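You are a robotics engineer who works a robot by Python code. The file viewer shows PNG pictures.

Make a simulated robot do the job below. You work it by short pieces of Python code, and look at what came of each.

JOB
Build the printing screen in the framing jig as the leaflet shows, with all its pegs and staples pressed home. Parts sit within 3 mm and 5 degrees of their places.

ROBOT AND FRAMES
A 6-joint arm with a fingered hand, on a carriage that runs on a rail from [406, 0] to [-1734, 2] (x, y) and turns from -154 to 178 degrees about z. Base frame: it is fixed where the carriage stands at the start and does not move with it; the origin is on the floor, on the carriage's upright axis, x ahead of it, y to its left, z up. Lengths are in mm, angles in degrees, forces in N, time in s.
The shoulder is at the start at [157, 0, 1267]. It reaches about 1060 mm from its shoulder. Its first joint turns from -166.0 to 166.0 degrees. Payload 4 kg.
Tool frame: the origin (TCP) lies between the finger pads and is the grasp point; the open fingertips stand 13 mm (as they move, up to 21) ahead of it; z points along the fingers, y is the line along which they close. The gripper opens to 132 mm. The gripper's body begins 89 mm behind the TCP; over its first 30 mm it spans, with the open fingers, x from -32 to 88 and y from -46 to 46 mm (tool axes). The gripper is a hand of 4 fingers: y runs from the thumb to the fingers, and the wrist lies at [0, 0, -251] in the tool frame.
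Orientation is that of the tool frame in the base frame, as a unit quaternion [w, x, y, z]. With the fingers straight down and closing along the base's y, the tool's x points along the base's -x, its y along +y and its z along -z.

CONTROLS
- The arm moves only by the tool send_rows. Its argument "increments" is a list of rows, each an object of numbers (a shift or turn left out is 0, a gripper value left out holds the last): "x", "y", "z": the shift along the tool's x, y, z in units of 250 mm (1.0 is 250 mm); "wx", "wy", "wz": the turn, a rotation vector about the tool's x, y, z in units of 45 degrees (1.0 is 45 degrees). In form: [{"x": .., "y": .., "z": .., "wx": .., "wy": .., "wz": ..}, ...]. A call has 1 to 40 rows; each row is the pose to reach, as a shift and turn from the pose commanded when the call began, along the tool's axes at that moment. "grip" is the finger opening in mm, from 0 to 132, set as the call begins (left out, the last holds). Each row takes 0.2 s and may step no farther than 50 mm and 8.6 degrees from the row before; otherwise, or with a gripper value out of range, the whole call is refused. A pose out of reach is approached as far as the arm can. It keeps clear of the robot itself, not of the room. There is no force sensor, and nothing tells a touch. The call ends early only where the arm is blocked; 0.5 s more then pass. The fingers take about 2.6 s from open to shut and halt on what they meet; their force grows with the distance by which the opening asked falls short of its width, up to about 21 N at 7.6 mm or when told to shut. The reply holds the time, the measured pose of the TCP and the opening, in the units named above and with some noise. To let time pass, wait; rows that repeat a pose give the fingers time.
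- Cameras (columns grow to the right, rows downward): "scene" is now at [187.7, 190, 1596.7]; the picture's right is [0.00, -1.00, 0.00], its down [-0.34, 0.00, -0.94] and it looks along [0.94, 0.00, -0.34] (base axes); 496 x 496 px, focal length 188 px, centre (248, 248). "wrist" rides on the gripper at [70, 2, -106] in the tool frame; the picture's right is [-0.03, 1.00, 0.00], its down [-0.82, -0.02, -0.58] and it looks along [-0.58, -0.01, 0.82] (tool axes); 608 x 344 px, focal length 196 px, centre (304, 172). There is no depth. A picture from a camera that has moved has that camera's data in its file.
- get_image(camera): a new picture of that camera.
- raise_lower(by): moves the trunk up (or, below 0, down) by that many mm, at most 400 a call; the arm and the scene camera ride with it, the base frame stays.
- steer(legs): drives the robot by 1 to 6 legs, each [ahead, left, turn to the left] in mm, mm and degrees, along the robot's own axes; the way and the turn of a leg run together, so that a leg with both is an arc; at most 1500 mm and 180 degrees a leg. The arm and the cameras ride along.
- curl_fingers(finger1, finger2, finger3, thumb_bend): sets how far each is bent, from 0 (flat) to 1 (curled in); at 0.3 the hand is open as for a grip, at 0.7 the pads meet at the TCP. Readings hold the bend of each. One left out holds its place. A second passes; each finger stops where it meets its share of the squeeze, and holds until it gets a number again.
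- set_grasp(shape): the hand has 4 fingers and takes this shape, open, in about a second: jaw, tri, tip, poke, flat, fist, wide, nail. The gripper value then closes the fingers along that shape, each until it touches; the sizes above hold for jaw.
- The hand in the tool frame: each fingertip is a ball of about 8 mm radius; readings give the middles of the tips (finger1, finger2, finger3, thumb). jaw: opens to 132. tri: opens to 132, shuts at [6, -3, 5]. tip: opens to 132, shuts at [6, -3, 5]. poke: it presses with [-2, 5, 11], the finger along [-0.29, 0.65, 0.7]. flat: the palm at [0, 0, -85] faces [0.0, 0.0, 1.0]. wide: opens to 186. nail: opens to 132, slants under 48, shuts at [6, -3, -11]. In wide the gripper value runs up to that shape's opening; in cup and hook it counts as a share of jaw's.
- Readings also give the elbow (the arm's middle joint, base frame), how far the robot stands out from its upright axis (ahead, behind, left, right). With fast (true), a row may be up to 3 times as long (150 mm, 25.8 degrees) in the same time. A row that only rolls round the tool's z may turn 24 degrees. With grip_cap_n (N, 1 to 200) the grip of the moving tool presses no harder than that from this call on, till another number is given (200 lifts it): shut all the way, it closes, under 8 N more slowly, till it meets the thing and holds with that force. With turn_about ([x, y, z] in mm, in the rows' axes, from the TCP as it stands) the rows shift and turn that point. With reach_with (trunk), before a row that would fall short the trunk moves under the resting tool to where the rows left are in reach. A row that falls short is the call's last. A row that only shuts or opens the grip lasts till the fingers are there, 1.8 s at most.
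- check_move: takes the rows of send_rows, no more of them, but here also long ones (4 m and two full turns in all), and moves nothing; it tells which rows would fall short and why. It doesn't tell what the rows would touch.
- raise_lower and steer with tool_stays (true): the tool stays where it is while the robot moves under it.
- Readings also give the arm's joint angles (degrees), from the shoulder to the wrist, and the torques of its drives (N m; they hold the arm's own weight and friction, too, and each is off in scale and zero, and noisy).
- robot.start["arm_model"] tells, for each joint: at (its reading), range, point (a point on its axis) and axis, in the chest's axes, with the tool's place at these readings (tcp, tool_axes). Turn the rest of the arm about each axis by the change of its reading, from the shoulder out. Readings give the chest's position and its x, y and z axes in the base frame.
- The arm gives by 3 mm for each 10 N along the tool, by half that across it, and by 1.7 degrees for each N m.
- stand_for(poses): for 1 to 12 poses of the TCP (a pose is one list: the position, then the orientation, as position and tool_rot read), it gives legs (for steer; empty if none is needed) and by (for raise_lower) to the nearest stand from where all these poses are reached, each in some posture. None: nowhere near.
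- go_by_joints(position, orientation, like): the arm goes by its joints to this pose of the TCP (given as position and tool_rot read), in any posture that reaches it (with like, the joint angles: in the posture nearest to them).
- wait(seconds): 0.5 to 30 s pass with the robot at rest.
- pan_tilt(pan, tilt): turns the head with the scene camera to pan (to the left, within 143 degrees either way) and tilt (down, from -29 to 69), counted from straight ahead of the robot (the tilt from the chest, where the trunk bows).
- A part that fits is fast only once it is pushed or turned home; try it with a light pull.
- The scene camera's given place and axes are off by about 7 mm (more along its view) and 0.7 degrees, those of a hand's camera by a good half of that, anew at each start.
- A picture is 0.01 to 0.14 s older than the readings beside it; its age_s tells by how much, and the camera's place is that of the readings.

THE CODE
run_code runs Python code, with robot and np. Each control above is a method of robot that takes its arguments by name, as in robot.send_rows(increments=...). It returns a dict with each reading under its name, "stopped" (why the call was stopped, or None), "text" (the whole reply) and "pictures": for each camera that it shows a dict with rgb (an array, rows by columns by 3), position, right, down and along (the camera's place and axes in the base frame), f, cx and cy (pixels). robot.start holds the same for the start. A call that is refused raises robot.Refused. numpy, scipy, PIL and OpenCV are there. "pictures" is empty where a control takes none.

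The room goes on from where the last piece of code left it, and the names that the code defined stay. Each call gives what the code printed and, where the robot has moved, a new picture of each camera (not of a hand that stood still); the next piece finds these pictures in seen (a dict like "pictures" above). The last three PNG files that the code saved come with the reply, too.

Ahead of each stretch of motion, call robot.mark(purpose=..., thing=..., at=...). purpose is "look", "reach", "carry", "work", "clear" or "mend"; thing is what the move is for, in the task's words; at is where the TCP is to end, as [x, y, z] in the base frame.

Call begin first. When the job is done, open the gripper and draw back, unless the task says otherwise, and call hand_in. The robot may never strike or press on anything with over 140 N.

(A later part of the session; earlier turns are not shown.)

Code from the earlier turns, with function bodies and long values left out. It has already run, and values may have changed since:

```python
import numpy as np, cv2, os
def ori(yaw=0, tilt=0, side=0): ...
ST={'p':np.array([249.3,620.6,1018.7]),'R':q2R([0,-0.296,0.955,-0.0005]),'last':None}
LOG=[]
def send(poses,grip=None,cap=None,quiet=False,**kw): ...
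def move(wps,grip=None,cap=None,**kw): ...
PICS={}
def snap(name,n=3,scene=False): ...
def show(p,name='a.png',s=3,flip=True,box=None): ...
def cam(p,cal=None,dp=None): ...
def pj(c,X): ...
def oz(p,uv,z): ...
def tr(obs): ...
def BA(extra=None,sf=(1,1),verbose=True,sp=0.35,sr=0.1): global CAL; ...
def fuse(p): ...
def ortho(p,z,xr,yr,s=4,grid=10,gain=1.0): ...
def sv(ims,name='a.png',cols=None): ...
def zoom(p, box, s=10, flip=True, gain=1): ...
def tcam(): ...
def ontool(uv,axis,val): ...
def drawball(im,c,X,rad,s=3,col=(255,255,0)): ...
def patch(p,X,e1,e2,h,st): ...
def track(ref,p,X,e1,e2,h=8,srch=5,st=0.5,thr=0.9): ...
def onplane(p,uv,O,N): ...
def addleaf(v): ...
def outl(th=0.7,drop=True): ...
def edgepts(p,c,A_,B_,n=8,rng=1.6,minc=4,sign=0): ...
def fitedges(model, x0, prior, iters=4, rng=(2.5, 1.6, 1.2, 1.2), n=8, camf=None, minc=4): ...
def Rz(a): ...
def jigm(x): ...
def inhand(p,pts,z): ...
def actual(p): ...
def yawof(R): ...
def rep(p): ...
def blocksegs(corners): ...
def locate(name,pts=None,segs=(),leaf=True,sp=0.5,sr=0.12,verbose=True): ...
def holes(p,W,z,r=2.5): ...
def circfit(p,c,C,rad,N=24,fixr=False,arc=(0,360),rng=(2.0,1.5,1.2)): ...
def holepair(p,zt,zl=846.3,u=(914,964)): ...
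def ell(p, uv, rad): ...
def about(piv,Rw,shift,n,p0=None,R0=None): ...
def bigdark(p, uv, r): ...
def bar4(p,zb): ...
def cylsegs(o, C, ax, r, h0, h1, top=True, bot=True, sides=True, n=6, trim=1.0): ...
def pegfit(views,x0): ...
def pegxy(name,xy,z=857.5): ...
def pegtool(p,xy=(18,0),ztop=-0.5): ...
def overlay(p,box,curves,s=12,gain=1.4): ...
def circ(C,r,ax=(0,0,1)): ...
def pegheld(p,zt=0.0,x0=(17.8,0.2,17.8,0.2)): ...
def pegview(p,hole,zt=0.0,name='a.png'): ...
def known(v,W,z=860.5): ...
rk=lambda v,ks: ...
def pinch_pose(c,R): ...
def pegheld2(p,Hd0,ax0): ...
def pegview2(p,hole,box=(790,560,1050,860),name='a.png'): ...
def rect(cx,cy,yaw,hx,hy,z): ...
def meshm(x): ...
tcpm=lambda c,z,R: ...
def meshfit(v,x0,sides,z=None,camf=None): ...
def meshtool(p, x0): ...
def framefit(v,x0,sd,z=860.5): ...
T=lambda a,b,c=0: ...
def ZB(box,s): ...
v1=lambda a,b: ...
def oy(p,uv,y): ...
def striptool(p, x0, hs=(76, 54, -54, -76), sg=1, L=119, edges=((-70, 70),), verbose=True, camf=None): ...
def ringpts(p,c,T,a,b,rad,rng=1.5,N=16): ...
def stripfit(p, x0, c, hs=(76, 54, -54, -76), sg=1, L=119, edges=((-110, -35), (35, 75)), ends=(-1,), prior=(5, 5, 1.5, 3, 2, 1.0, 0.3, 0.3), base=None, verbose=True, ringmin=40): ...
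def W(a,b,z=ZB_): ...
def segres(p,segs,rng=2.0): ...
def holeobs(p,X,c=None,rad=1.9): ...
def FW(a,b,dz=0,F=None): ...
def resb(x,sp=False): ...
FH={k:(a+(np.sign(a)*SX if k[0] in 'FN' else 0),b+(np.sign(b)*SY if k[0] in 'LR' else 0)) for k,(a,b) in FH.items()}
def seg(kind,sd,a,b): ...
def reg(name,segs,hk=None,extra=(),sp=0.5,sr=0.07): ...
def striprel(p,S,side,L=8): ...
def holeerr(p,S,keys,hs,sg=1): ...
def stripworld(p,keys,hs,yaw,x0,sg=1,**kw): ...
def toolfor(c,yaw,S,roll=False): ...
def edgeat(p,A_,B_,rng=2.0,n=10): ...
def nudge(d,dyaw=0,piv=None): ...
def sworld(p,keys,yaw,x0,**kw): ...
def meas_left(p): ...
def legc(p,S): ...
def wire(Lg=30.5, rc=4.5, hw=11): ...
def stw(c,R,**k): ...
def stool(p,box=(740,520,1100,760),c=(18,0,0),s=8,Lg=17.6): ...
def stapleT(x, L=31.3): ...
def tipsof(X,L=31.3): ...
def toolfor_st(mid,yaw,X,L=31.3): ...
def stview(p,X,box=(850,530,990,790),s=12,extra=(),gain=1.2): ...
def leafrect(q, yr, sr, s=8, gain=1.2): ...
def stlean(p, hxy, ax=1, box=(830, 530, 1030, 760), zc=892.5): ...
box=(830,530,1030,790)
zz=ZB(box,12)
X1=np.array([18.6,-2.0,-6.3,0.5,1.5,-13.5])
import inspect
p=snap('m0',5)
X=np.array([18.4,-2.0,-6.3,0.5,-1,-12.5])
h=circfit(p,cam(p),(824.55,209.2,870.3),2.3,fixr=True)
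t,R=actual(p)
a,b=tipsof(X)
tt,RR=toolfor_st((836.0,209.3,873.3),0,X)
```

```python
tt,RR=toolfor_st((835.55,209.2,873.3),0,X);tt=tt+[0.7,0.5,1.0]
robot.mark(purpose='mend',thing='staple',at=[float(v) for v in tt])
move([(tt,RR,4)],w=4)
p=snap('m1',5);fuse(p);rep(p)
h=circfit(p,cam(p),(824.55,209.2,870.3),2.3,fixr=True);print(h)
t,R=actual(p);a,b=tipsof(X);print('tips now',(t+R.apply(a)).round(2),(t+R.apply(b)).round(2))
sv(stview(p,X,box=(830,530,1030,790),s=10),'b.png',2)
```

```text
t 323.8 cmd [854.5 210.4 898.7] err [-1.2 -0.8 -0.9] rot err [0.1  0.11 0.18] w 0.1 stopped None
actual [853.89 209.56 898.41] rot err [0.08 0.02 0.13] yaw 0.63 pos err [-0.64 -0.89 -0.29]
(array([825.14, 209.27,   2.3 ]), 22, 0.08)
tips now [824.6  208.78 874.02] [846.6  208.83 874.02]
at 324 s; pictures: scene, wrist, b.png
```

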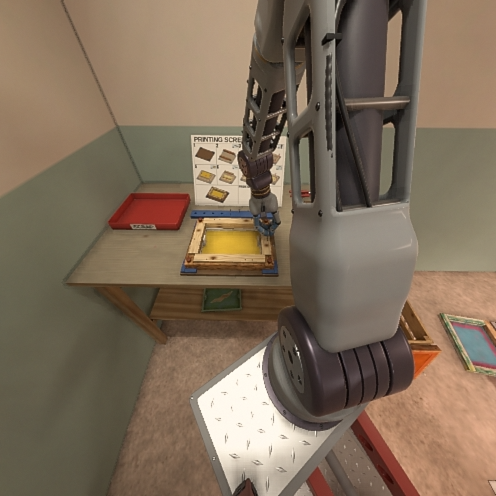

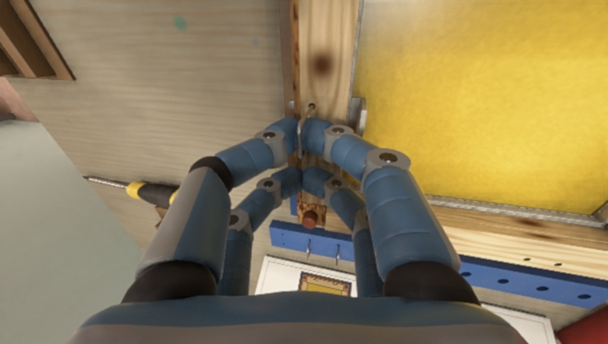

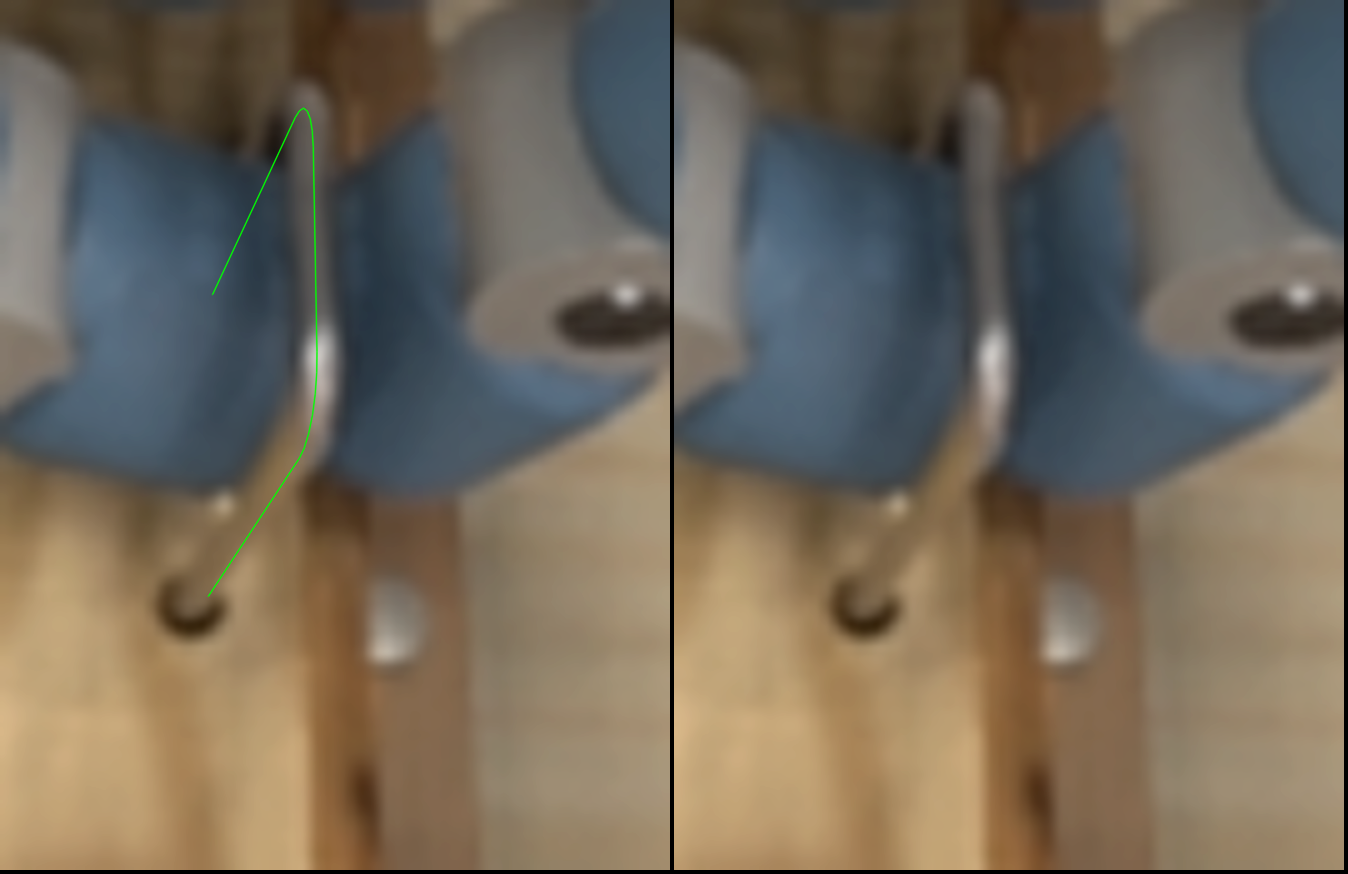

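```python
def enh(p,box,s=20,lo=None,hi=None):
    im=zoom(p,box,s).astype(float);lo=np.percentile(im,1,axis=(0,1));hi=np.percentile(im,99,axis=(0,1))
    return np.clip((im-lo)/(hi-lo)*255,0,255).astype(np.uint8)
X2=X.copy();X2[5]=-14
hc=circ((825.14,209.27,870.3),2.3) if 'circ' in globals() else None
bx=(860,630,960,740)
sv([overlay(p,bx,[(tcam(),stapleT(X2),(0,255,0)),(cam(p),[(825.14,209.27,870.3),(825.14,209.27,874.0)],(255,0,0))],s=20,gain=1.3),enh(p,bx),enh(PICS['m0'],bx)],'b.png',3)
```

```text
at 324 s; pictures: b.png
```

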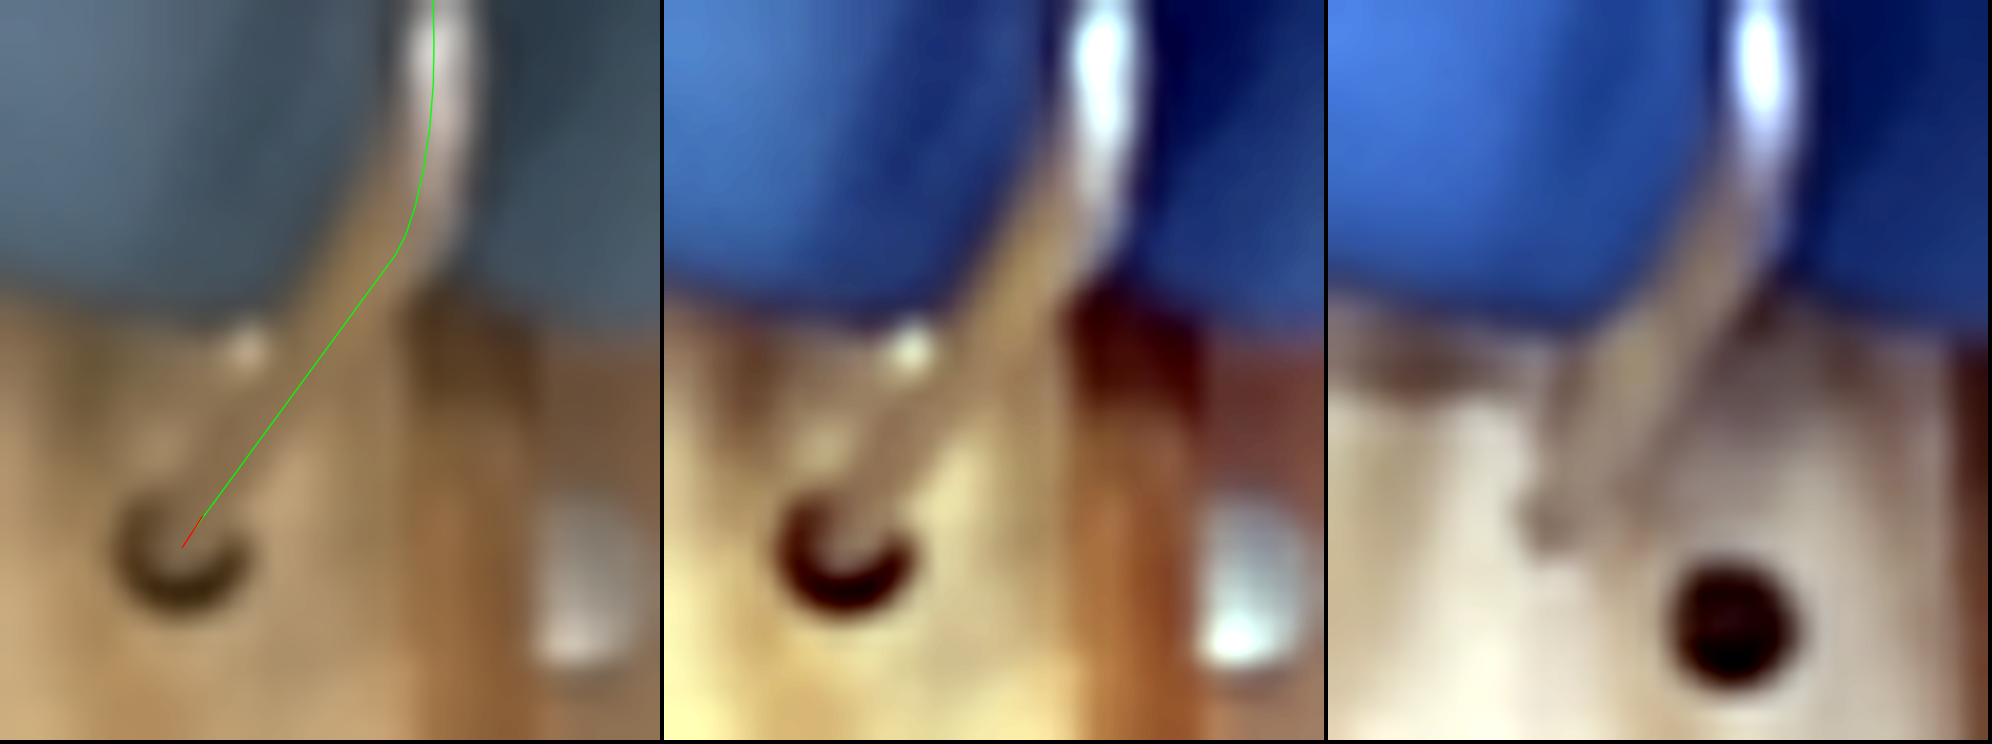

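```python
tt,RR=nudge((0,0,-8))
robot.mark(purpose='mend',thing='staple',at=[float(v) for v in tt])
move([(tt,RR,3)])
p=snap('m2',5);fuse(p);rep(p)
h=circfit(p,cam(p),(825.1,209.2,870.3),2.3,fixr=True);print(h)
t,R=actual(p);a,b=tipsof(X2);print('tips now',(t+R.apply(a)).round(2),(t+R.apply(b)).round(2),'crown',(t+R.apply(X2[:3])).round(2))
sv(stview(p,X2,box=(830,530,1030,790),s=10),'b.png',2)
```

```text
t 325.1 cmd [854.5 210.4 890.7] err [ 0.3 -1.   0. ] rot err [0.1  0.11 0.18] w 0.1 stopped None
actual [854.54 209.62 890.71] rot err [0.1  0.05 0.18] yaw 0.69 pos err [ 0.02 -0.83  0.01]
(array([825.79, 209.25,   2.31]), 20, 0.12)
tips now [825.24 209.64 866.35] [847.24 209.7  866.33] crown [836.28 208.8  897.63]
at 325 s; pictures: scene, wrist, b.png
```

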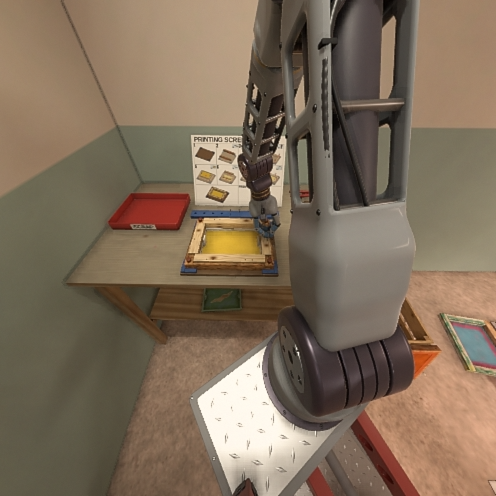

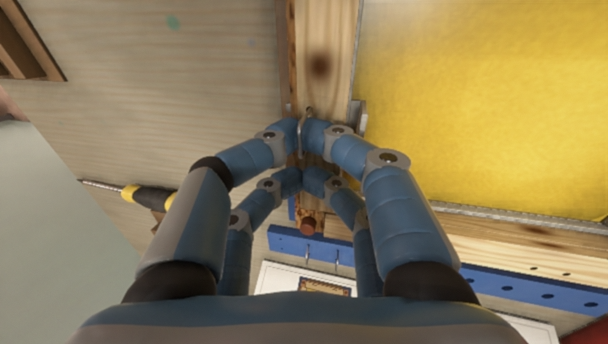

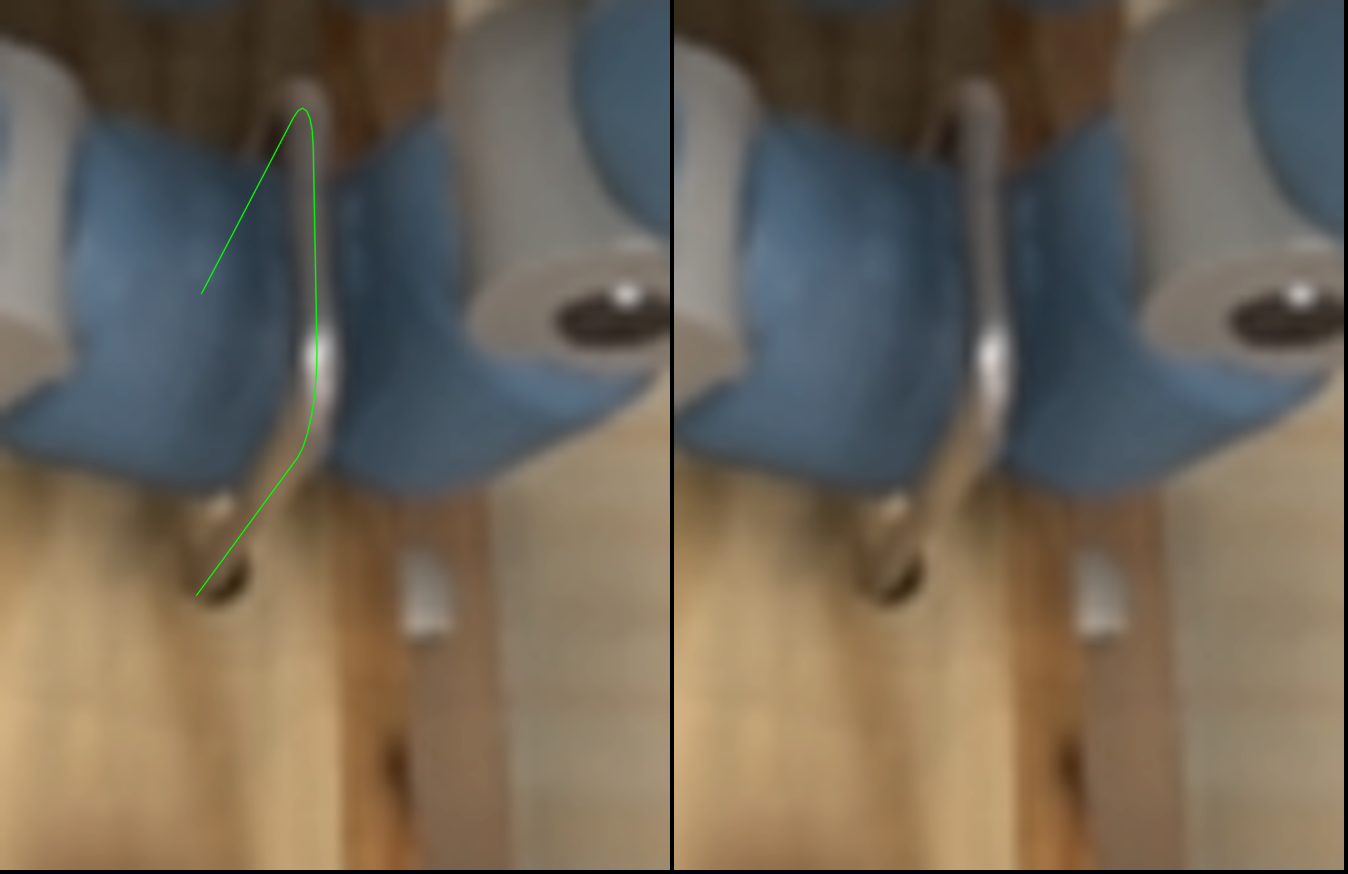

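```python
Rn=ori(0.3);cr=np.array([836.6,209.9,892.6]);tt=cr-Rn.apply(X2[:3]);print(tt)
robot.mark(purpose='mend',thing='staple',at=[float(v) for v in tt])
c0=ST['p']+ST['R'].apply(X2[:3])
send(about(c0,Rn*ST['R'].inv(),cr-c0,4))
p=snap('m3',5);fuse(p);rep(p)
h=circfit(p,cam(p),(825.5,209.2,870.3),2.3,fixr=True);print(h)
X3=X2.copy();X3[5]=-3
t,R=actual(p);a,b=tipsof(X3);print('tips now',(t+R.apply(a)).round(2),(t+R.apply(b)).round(2),'crown',(t+R.apply(X3[:3])).round(2))
sv(stview(p,X3,box=(830,530,1030,790),s=10),'b.png',2);print(ST['last']['fingertips'])
```

```text
[854.98927585 211.99631432 886.3       ]
t 326.3 cmd [855.  212.  886.3] err [-0.7  0.  -0.6] rot err [-0.23 -0.12  0.04] w 0.1 stopped None
actual [854.49 211.76 886.15] rot err [-0.09 -0.1   0.04] yaw 0.34 pos err [-0.5  -0.24 -0.15]
(array([825.56, 209.88,   2.34]), 19, 0.18)
tips now [825.68 211.29 860.96] [847.68 211.21 861.38] crown [836.09 209.66 892.42]
[[18.4, 0.8, 1.7], [-17.3, 3.9, 3.4], [-18.0, -5.2, 4.2], [18.3, -5.3, 4.4]]
at 326 s; pictures: scene, wrist, b.png
```

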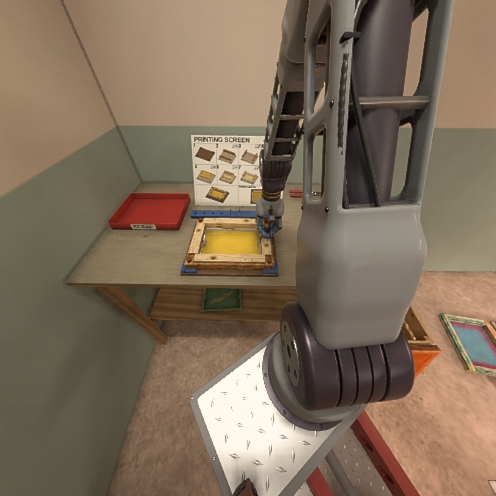

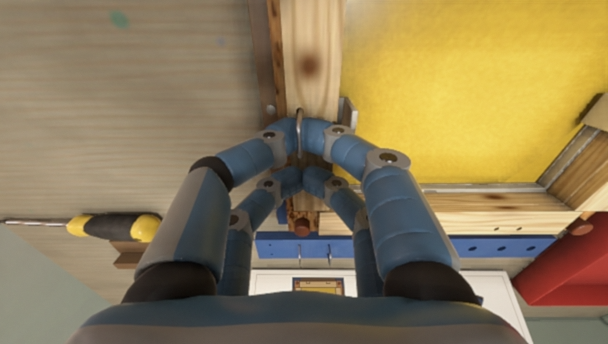

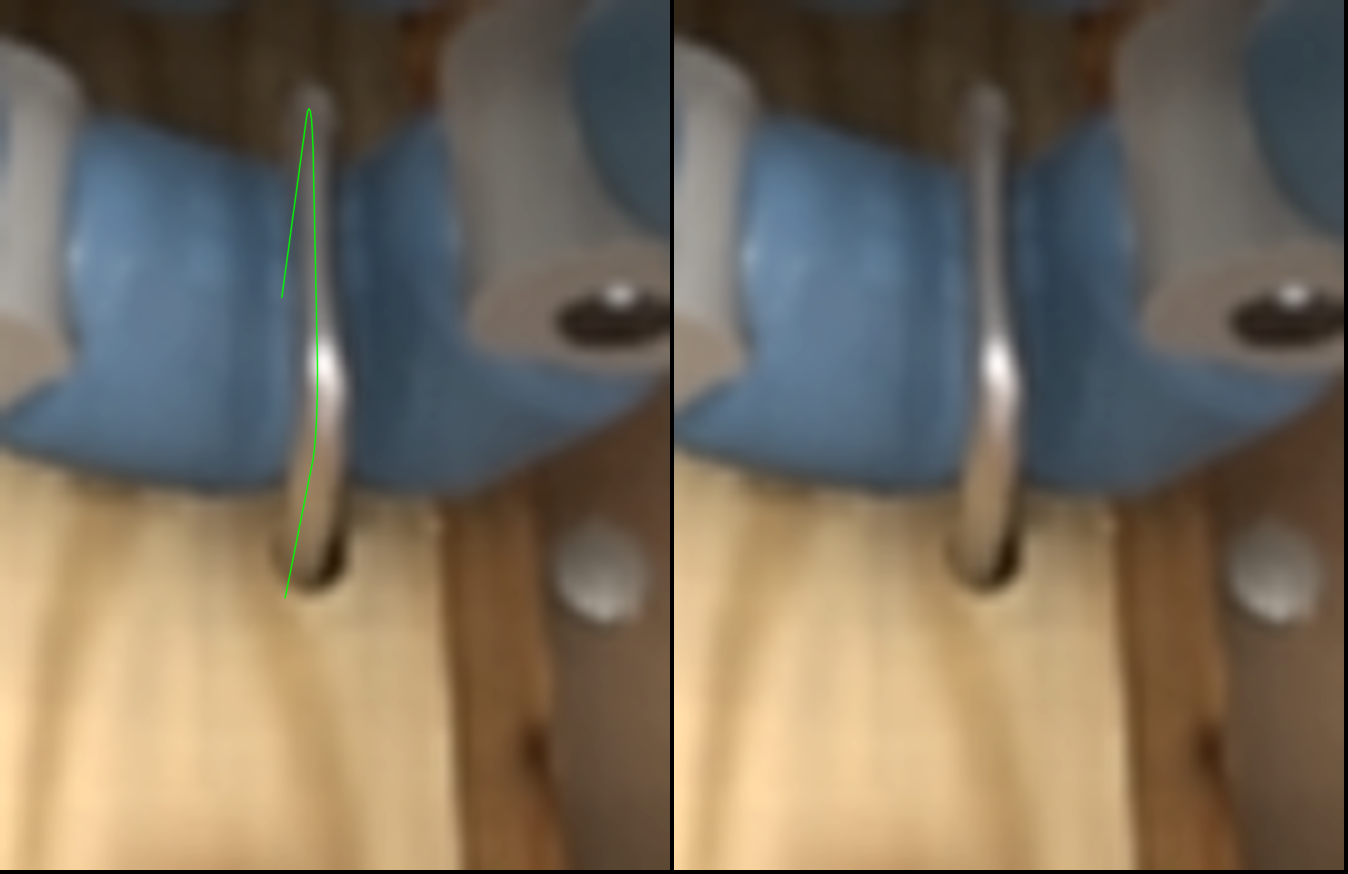

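```python
ks=[k for k in PICS if k.startswith('k')];print(ks)
ims=[]
for k in ks[-14:]:
    q=PICS[k];im=zoom(q,(800,500,1060,800),4,gain=1.2);cv2.putText(im,k+' z%.1f'%q['cp'][2],(5,20),cv2.FONT_HERSHEY_SIMPLEX,0.6,(255,0,0),2);ims.append(im)
sv(ims,'b.png',5)
```

```text
['k0', 'k1', 'k2', 'k3', 'k4', 'k5', 'k6', 'k7', 'k8', 'k9a', 'k9', 'k10', 'k11', 'k11b', 'k12', 'k13', 'k14', 'k15', 'k16', 'k17', 'k18', 'k19', 'k20', 'k21', 'k22']
at 326 s; pictures: b.png
```

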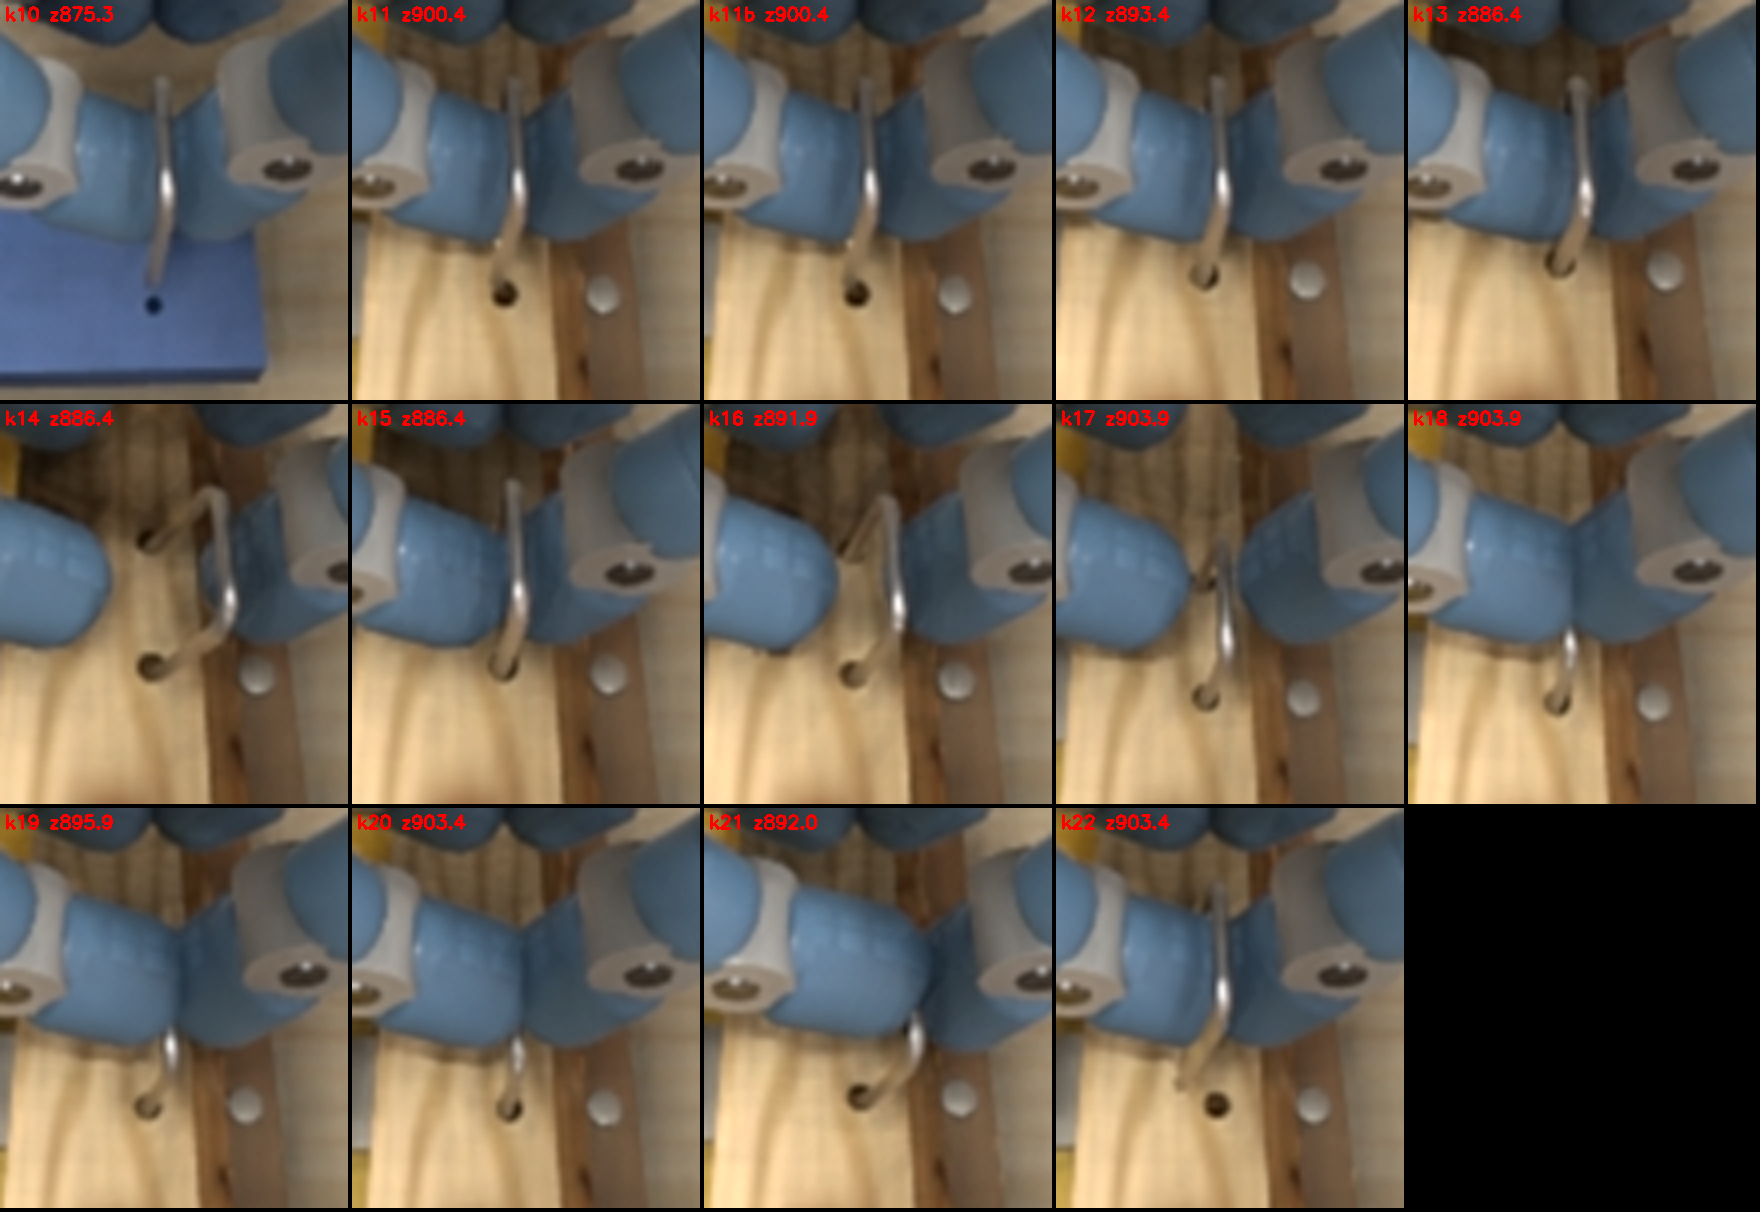

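```python
print([(k,tuple(np.round(v['cp']).astype(int))) for k,v in PICS.items() if 'cp' in v])
print(FH)
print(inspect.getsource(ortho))
```

```text
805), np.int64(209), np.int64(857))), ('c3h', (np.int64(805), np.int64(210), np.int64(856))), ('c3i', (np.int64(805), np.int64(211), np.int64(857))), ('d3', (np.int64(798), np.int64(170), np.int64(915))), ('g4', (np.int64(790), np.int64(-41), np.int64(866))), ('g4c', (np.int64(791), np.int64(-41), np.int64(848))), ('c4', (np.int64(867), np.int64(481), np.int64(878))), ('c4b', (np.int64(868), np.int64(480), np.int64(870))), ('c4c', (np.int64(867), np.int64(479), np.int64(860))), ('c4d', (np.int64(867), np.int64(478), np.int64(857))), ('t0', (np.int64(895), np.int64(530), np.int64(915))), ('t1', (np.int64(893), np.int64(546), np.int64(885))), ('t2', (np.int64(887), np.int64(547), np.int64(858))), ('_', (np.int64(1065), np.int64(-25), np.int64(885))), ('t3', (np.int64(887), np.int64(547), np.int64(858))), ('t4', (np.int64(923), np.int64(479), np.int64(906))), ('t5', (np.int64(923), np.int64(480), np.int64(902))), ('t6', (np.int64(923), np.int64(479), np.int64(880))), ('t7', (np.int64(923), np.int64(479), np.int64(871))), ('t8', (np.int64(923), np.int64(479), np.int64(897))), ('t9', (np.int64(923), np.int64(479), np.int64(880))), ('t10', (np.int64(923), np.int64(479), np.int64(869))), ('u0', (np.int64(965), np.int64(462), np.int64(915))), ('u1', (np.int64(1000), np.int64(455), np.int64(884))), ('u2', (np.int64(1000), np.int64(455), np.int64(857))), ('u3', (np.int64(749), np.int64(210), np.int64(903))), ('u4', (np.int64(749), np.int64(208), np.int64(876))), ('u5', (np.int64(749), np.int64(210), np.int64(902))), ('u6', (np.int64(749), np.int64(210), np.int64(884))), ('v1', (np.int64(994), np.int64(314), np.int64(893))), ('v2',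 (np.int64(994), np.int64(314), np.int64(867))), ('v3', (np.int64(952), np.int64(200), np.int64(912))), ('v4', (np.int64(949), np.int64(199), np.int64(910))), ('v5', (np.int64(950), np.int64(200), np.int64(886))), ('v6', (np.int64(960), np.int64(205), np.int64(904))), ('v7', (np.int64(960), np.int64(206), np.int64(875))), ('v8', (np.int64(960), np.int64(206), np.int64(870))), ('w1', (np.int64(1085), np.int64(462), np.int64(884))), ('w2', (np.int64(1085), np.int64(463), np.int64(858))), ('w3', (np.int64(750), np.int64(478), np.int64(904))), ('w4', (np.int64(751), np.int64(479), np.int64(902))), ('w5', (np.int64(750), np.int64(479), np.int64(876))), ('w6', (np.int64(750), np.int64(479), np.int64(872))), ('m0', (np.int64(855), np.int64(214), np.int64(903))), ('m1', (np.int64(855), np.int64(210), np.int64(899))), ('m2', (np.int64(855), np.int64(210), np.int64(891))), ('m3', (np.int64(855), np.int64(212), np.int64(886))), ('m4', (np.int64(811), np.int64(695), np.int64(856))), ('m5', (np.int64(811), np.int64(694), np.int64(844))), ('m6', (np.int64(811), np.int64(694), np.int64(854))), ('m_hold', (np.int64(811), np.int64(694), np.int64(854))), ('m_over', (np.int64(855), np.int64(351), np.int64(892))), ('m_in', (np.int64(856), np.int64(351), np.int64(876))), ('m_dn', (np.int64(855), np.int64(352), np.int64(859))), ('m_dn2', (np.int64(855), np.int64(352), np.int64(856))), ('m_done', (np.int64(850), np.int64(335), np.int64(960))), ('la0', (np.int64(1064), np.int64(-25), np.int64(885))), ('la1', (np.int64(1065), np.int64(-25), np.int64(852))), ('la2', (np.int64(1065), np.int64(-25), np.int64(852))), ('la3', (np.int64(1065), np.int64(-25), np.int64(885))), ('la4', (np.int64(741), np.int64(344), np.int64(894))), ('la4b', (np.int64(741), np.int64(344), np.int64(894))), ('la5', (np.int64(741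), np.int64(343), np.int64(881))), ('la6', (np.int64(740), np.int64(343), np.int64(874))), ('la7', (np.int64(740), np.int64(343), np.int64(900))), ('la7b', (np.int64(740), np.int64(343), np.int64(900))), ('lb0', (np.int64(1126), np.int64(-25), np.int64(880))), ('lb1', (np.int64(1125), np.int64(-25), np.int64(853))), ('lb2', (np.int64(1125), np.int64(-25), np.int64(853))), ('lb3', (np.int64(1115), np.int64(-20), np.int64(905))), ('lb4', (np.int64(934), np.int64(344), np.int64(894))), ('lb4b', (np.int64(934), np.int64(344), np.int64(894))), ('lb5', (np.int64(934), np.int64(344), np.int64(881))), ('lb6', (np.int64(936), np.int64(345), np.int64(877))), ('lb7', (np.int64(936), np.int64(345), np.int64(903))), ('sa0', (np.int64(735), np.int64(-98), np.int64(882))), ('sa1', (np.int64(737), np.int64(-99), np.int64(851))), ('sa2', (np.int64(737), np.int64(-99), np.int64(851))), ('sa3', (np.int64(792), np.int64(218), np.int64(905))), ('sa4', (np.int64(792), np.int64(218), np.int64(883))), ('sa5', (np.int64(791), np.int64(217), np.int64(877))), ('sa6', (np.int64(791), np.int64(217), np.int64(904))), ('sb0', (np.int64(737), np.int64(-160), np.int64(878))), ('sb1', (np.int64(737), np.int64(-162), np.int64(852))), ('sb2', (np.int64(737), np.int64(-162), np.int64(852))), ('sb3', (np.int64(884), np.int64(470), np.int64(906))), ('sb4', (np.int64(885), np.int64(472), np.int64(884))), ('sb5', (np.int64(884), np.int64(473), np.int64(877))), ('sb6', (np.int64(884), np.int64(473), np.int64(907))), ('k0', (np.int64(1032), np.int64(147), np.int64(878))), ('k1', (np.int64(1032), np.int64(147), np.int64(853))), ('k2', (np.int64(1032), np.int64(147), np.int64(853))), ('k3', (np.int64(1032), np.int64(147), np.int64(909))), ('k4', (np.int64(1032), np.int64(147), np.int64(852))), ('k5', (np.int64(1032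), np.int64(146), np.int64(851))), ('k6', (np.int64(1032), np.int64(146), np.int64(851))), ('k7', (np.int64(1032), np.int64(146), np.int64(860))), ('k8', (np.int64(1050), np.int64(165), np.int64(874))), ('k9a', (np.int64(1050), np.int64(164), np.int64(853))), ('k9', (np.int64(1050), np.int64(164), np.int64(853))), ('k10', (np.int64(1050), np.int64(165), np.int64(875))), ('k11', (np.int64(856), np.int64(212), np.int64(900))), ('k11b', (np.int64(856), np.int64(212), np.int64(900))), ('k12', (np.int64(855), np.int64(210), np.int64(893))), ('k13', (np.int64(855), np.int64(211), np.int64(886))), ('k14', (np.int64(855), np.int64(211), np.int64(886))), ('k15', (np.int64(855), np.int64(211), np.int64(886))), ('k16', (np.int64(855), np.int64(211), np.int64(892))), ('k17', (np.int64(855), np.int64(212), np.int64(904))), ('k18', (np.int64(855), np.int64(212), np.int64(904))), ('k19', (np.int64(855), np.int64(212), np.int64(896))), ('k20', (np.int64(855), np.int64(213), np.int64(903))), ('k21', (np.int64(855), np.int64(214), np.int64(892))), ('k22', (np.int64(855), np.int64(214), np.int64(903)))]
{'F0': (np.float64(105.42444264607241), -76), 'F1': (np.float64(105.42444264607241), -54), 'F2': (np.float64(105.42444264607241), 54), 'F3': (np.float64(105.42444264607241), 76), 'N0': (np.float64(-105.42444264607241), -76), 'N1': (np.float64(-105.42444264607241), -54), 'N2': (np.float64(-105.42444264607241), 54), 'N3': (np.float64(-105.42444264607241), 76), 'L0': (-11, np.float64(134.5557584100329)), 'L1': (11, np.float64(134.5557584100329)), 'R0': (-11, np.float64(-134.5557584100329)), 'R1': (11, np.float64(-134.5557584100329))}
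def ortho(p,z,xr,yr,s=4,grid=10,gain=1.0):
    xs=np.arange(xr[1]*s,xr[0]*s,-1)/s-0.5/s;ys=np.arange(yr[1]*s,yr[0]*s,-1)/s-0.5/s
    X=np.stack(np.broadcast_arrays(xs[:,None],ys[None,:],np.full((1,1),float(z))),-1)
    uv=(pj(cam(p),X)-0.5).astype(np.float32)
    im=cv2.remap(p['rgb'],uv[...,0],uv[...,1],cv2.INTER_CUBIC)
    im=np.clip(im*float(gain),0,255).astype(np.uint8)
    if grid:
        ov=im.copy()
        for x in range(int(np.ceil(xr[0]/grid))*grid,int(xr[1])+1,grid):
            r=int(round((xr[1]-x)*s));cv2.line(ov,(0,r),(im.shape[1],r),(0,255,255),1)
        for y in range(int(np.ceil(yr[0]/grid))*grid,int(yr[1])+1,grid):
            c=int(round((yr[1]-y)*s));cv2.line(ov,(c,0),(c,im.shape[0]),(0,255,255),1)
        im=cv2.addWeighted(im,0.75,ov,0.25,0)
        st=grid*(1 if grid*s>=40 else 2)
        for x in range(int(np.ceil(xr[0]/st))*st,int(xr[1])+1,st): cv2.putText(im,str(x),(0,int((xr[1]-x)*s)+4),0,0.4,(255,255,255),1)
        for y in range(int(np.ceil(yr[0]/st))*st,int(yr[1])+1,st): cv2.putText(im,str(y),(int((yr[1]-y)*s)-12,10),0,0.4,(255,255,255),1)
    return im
at 326 s; pictures: none, as the robot has not moved
```

```python
ims=[]
for k,(cx,cy,z) in [('la4',(731.2,267.5,861.2)),('la5',(731.2,289.5,861.2)),('sa3',(825.6,209.6,861.2)),('sb3',(848,479,861.2)),('v6',(847.6,209.6,861.2)),('m0',(824.6,209.2,870.3))]:
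    im=ortho(PICS[k],z,(cx-16,cx+16),(cy-16,cy+16),s=12,grid=2);im=np.ascontiguousarray(im);cv2.putText(im,k,(150,40),0,0.8,(255,0,0),2);ims.append(im)
sv(ims,'a.png',3)
ims=[]
for k in ['t6','t7','t8','t9','t10','u3','u4','u5','u6','v4','v5','v6','v7','v8','w4','w5','w6']:
    q=PICS[k];im=zoom(q,(760,420,1100,820),3,gain=1.2);cv2.putText(im,k+' z%.1f'%q['cp'][2],(5,20),cv2.FONT_HERSHEY_SIMPLEX,0.6,(255,0,0),2);ims.append(im)
sv(ims,'b.png',5)
```

```text
at 326 s; pictures: a.png, b.png
```

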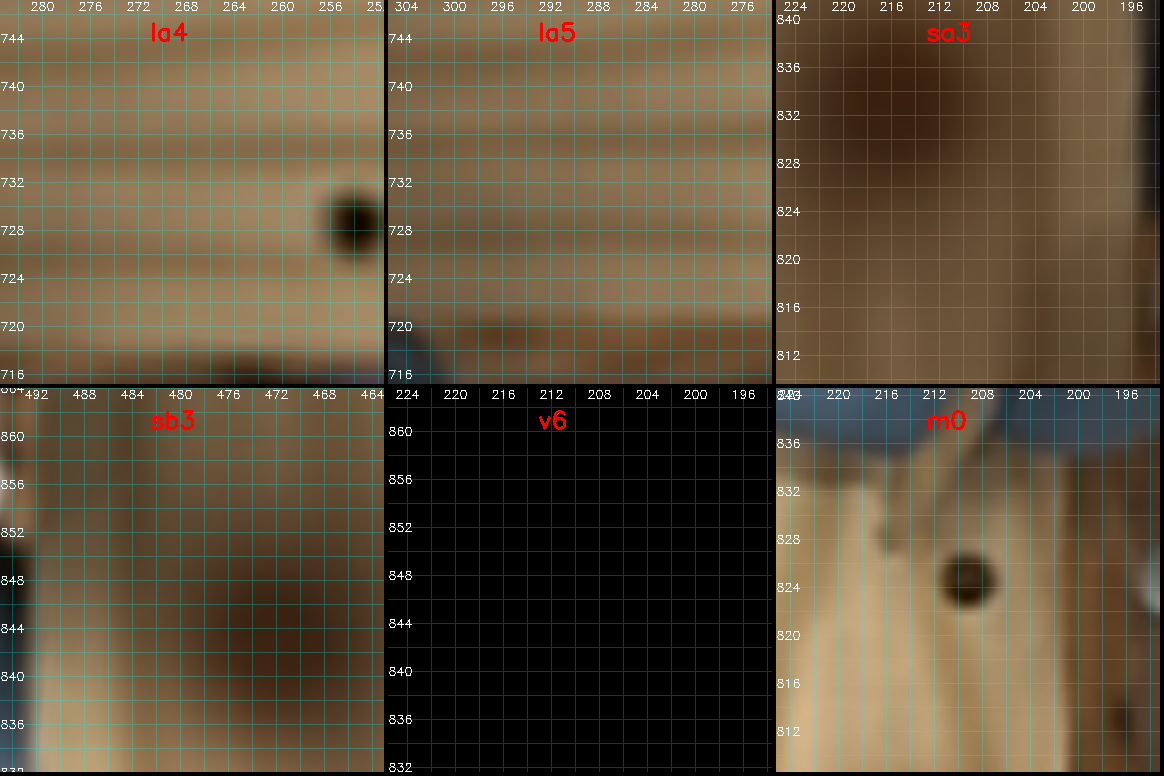

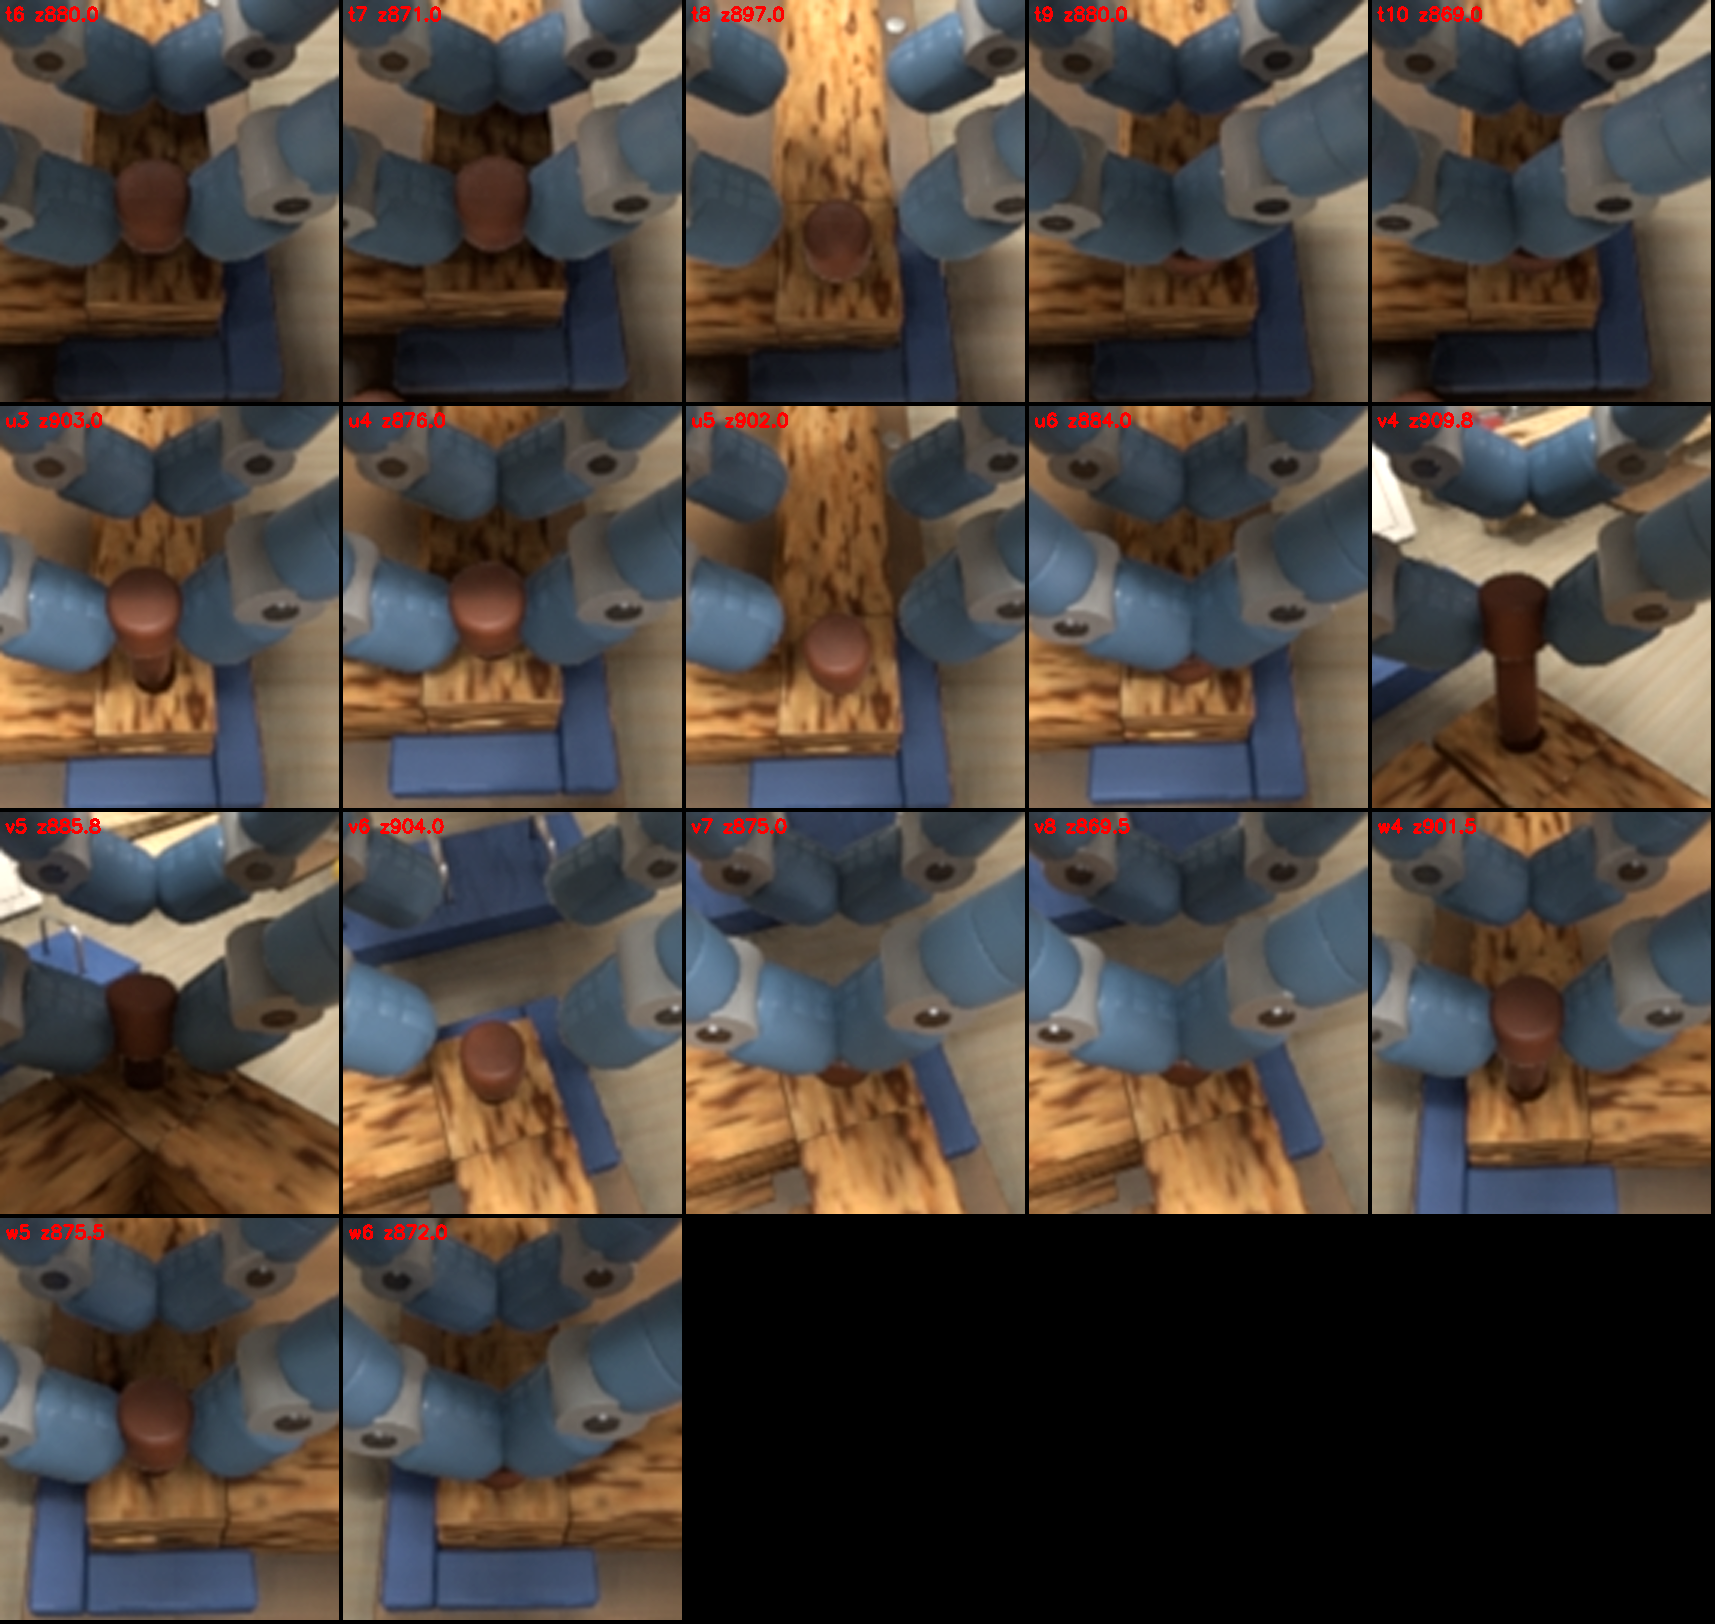

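```python
ims=[]
cands=[]
for k,q in PICS.items():
    if 'cp' not in q or q['rgb'].shape[0]!=344 or k[0] in 'k' or k.startswith(('la','lb','sa','sb')) or k in('m0','m1','m2','m3'): continue
    try: c=cam(q)
    except Exception: continue
    for hn,ab in FH.items():
        W=np.r_[FW(*ab)[:2],861.2];d=(W-c[0]);L=d@c[1][:,2]
        if L<=0: continue
        uv=pj(c,W)
        if 10<uv[0]<598 and 10<uv[1]<215: cands.append((round(L*np.linalg.norm(d)/abs(d[2])),k,hn,W))
cands.sort(key=lambda t:t[0]);print([(c[0],c[1],c[2]) for c in cands[:40]])
for c in cands[:24]:
    W=c[3];im=np.ascontiguousarray(ortho(PICS[c[1]],861.2,(W[0]-10,W[0]+10),(W[1]-10,W[1]+10),s=14,grid=0));cv2.putText(im,c[1]+' '+c[2],(5,20),0,0.6,(255,0,0),2);ims.append(im)
sv(ims,'a.png',6)
```

```text
[(83, 'c2c', 'N2'), (83, 'c2d', 'N2'), (84, 'c1c', 'F1'), (91, 'c1b', 'F1'), (91, 'c2', 'N2'), (96, 'c4d', 'F3'), (99, 'c3d', 'N0'), (99, 'c3h', 'N0'), (99, 'c4c', 'F3'), (99, 'u2', 'F3'), (100, 'c3e', 'N0'), (100, 'c3g', 'N0'), (100, 'c3i', 'N0'), (102, 'c3f', 'N0'), (102, 'v5', 'F1'), (105, 'c4b', 'F3'), (106, 'c1', 'F1'), (106, 'c4d', 'F2'), (107, 'u2', 'F2'), (108, 'c3c', 'N0'), (108, 'c4c', 'F2'), (109, 'c3b', 'N0'), (109, 'c3d', 'N1'), (109, 'c3h', 'N1'), (110, 'c3e', 'N1'), (110, 'c3g', 'N1'), (110, 'c3i', 'N1'), (111, 'c4', 'F3'), (112, 'c3', 'N0'), (112, 'c3f', 'N1'), (114, 'c4b', 'F2'), (118, 'c3b', 'N1'), (118, 'c3c', 'N1'), (119, 'g1c', 'R0'), (120, 'c3', 'N1'), (120, 'c4', 'F2'), (120, 'u1', 'F3'), (120, 'v1', 'F1'), (121, 'v3', 'F0'), (121, 'v5', 'F0')]
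at 326 s; pictures: a.png
```

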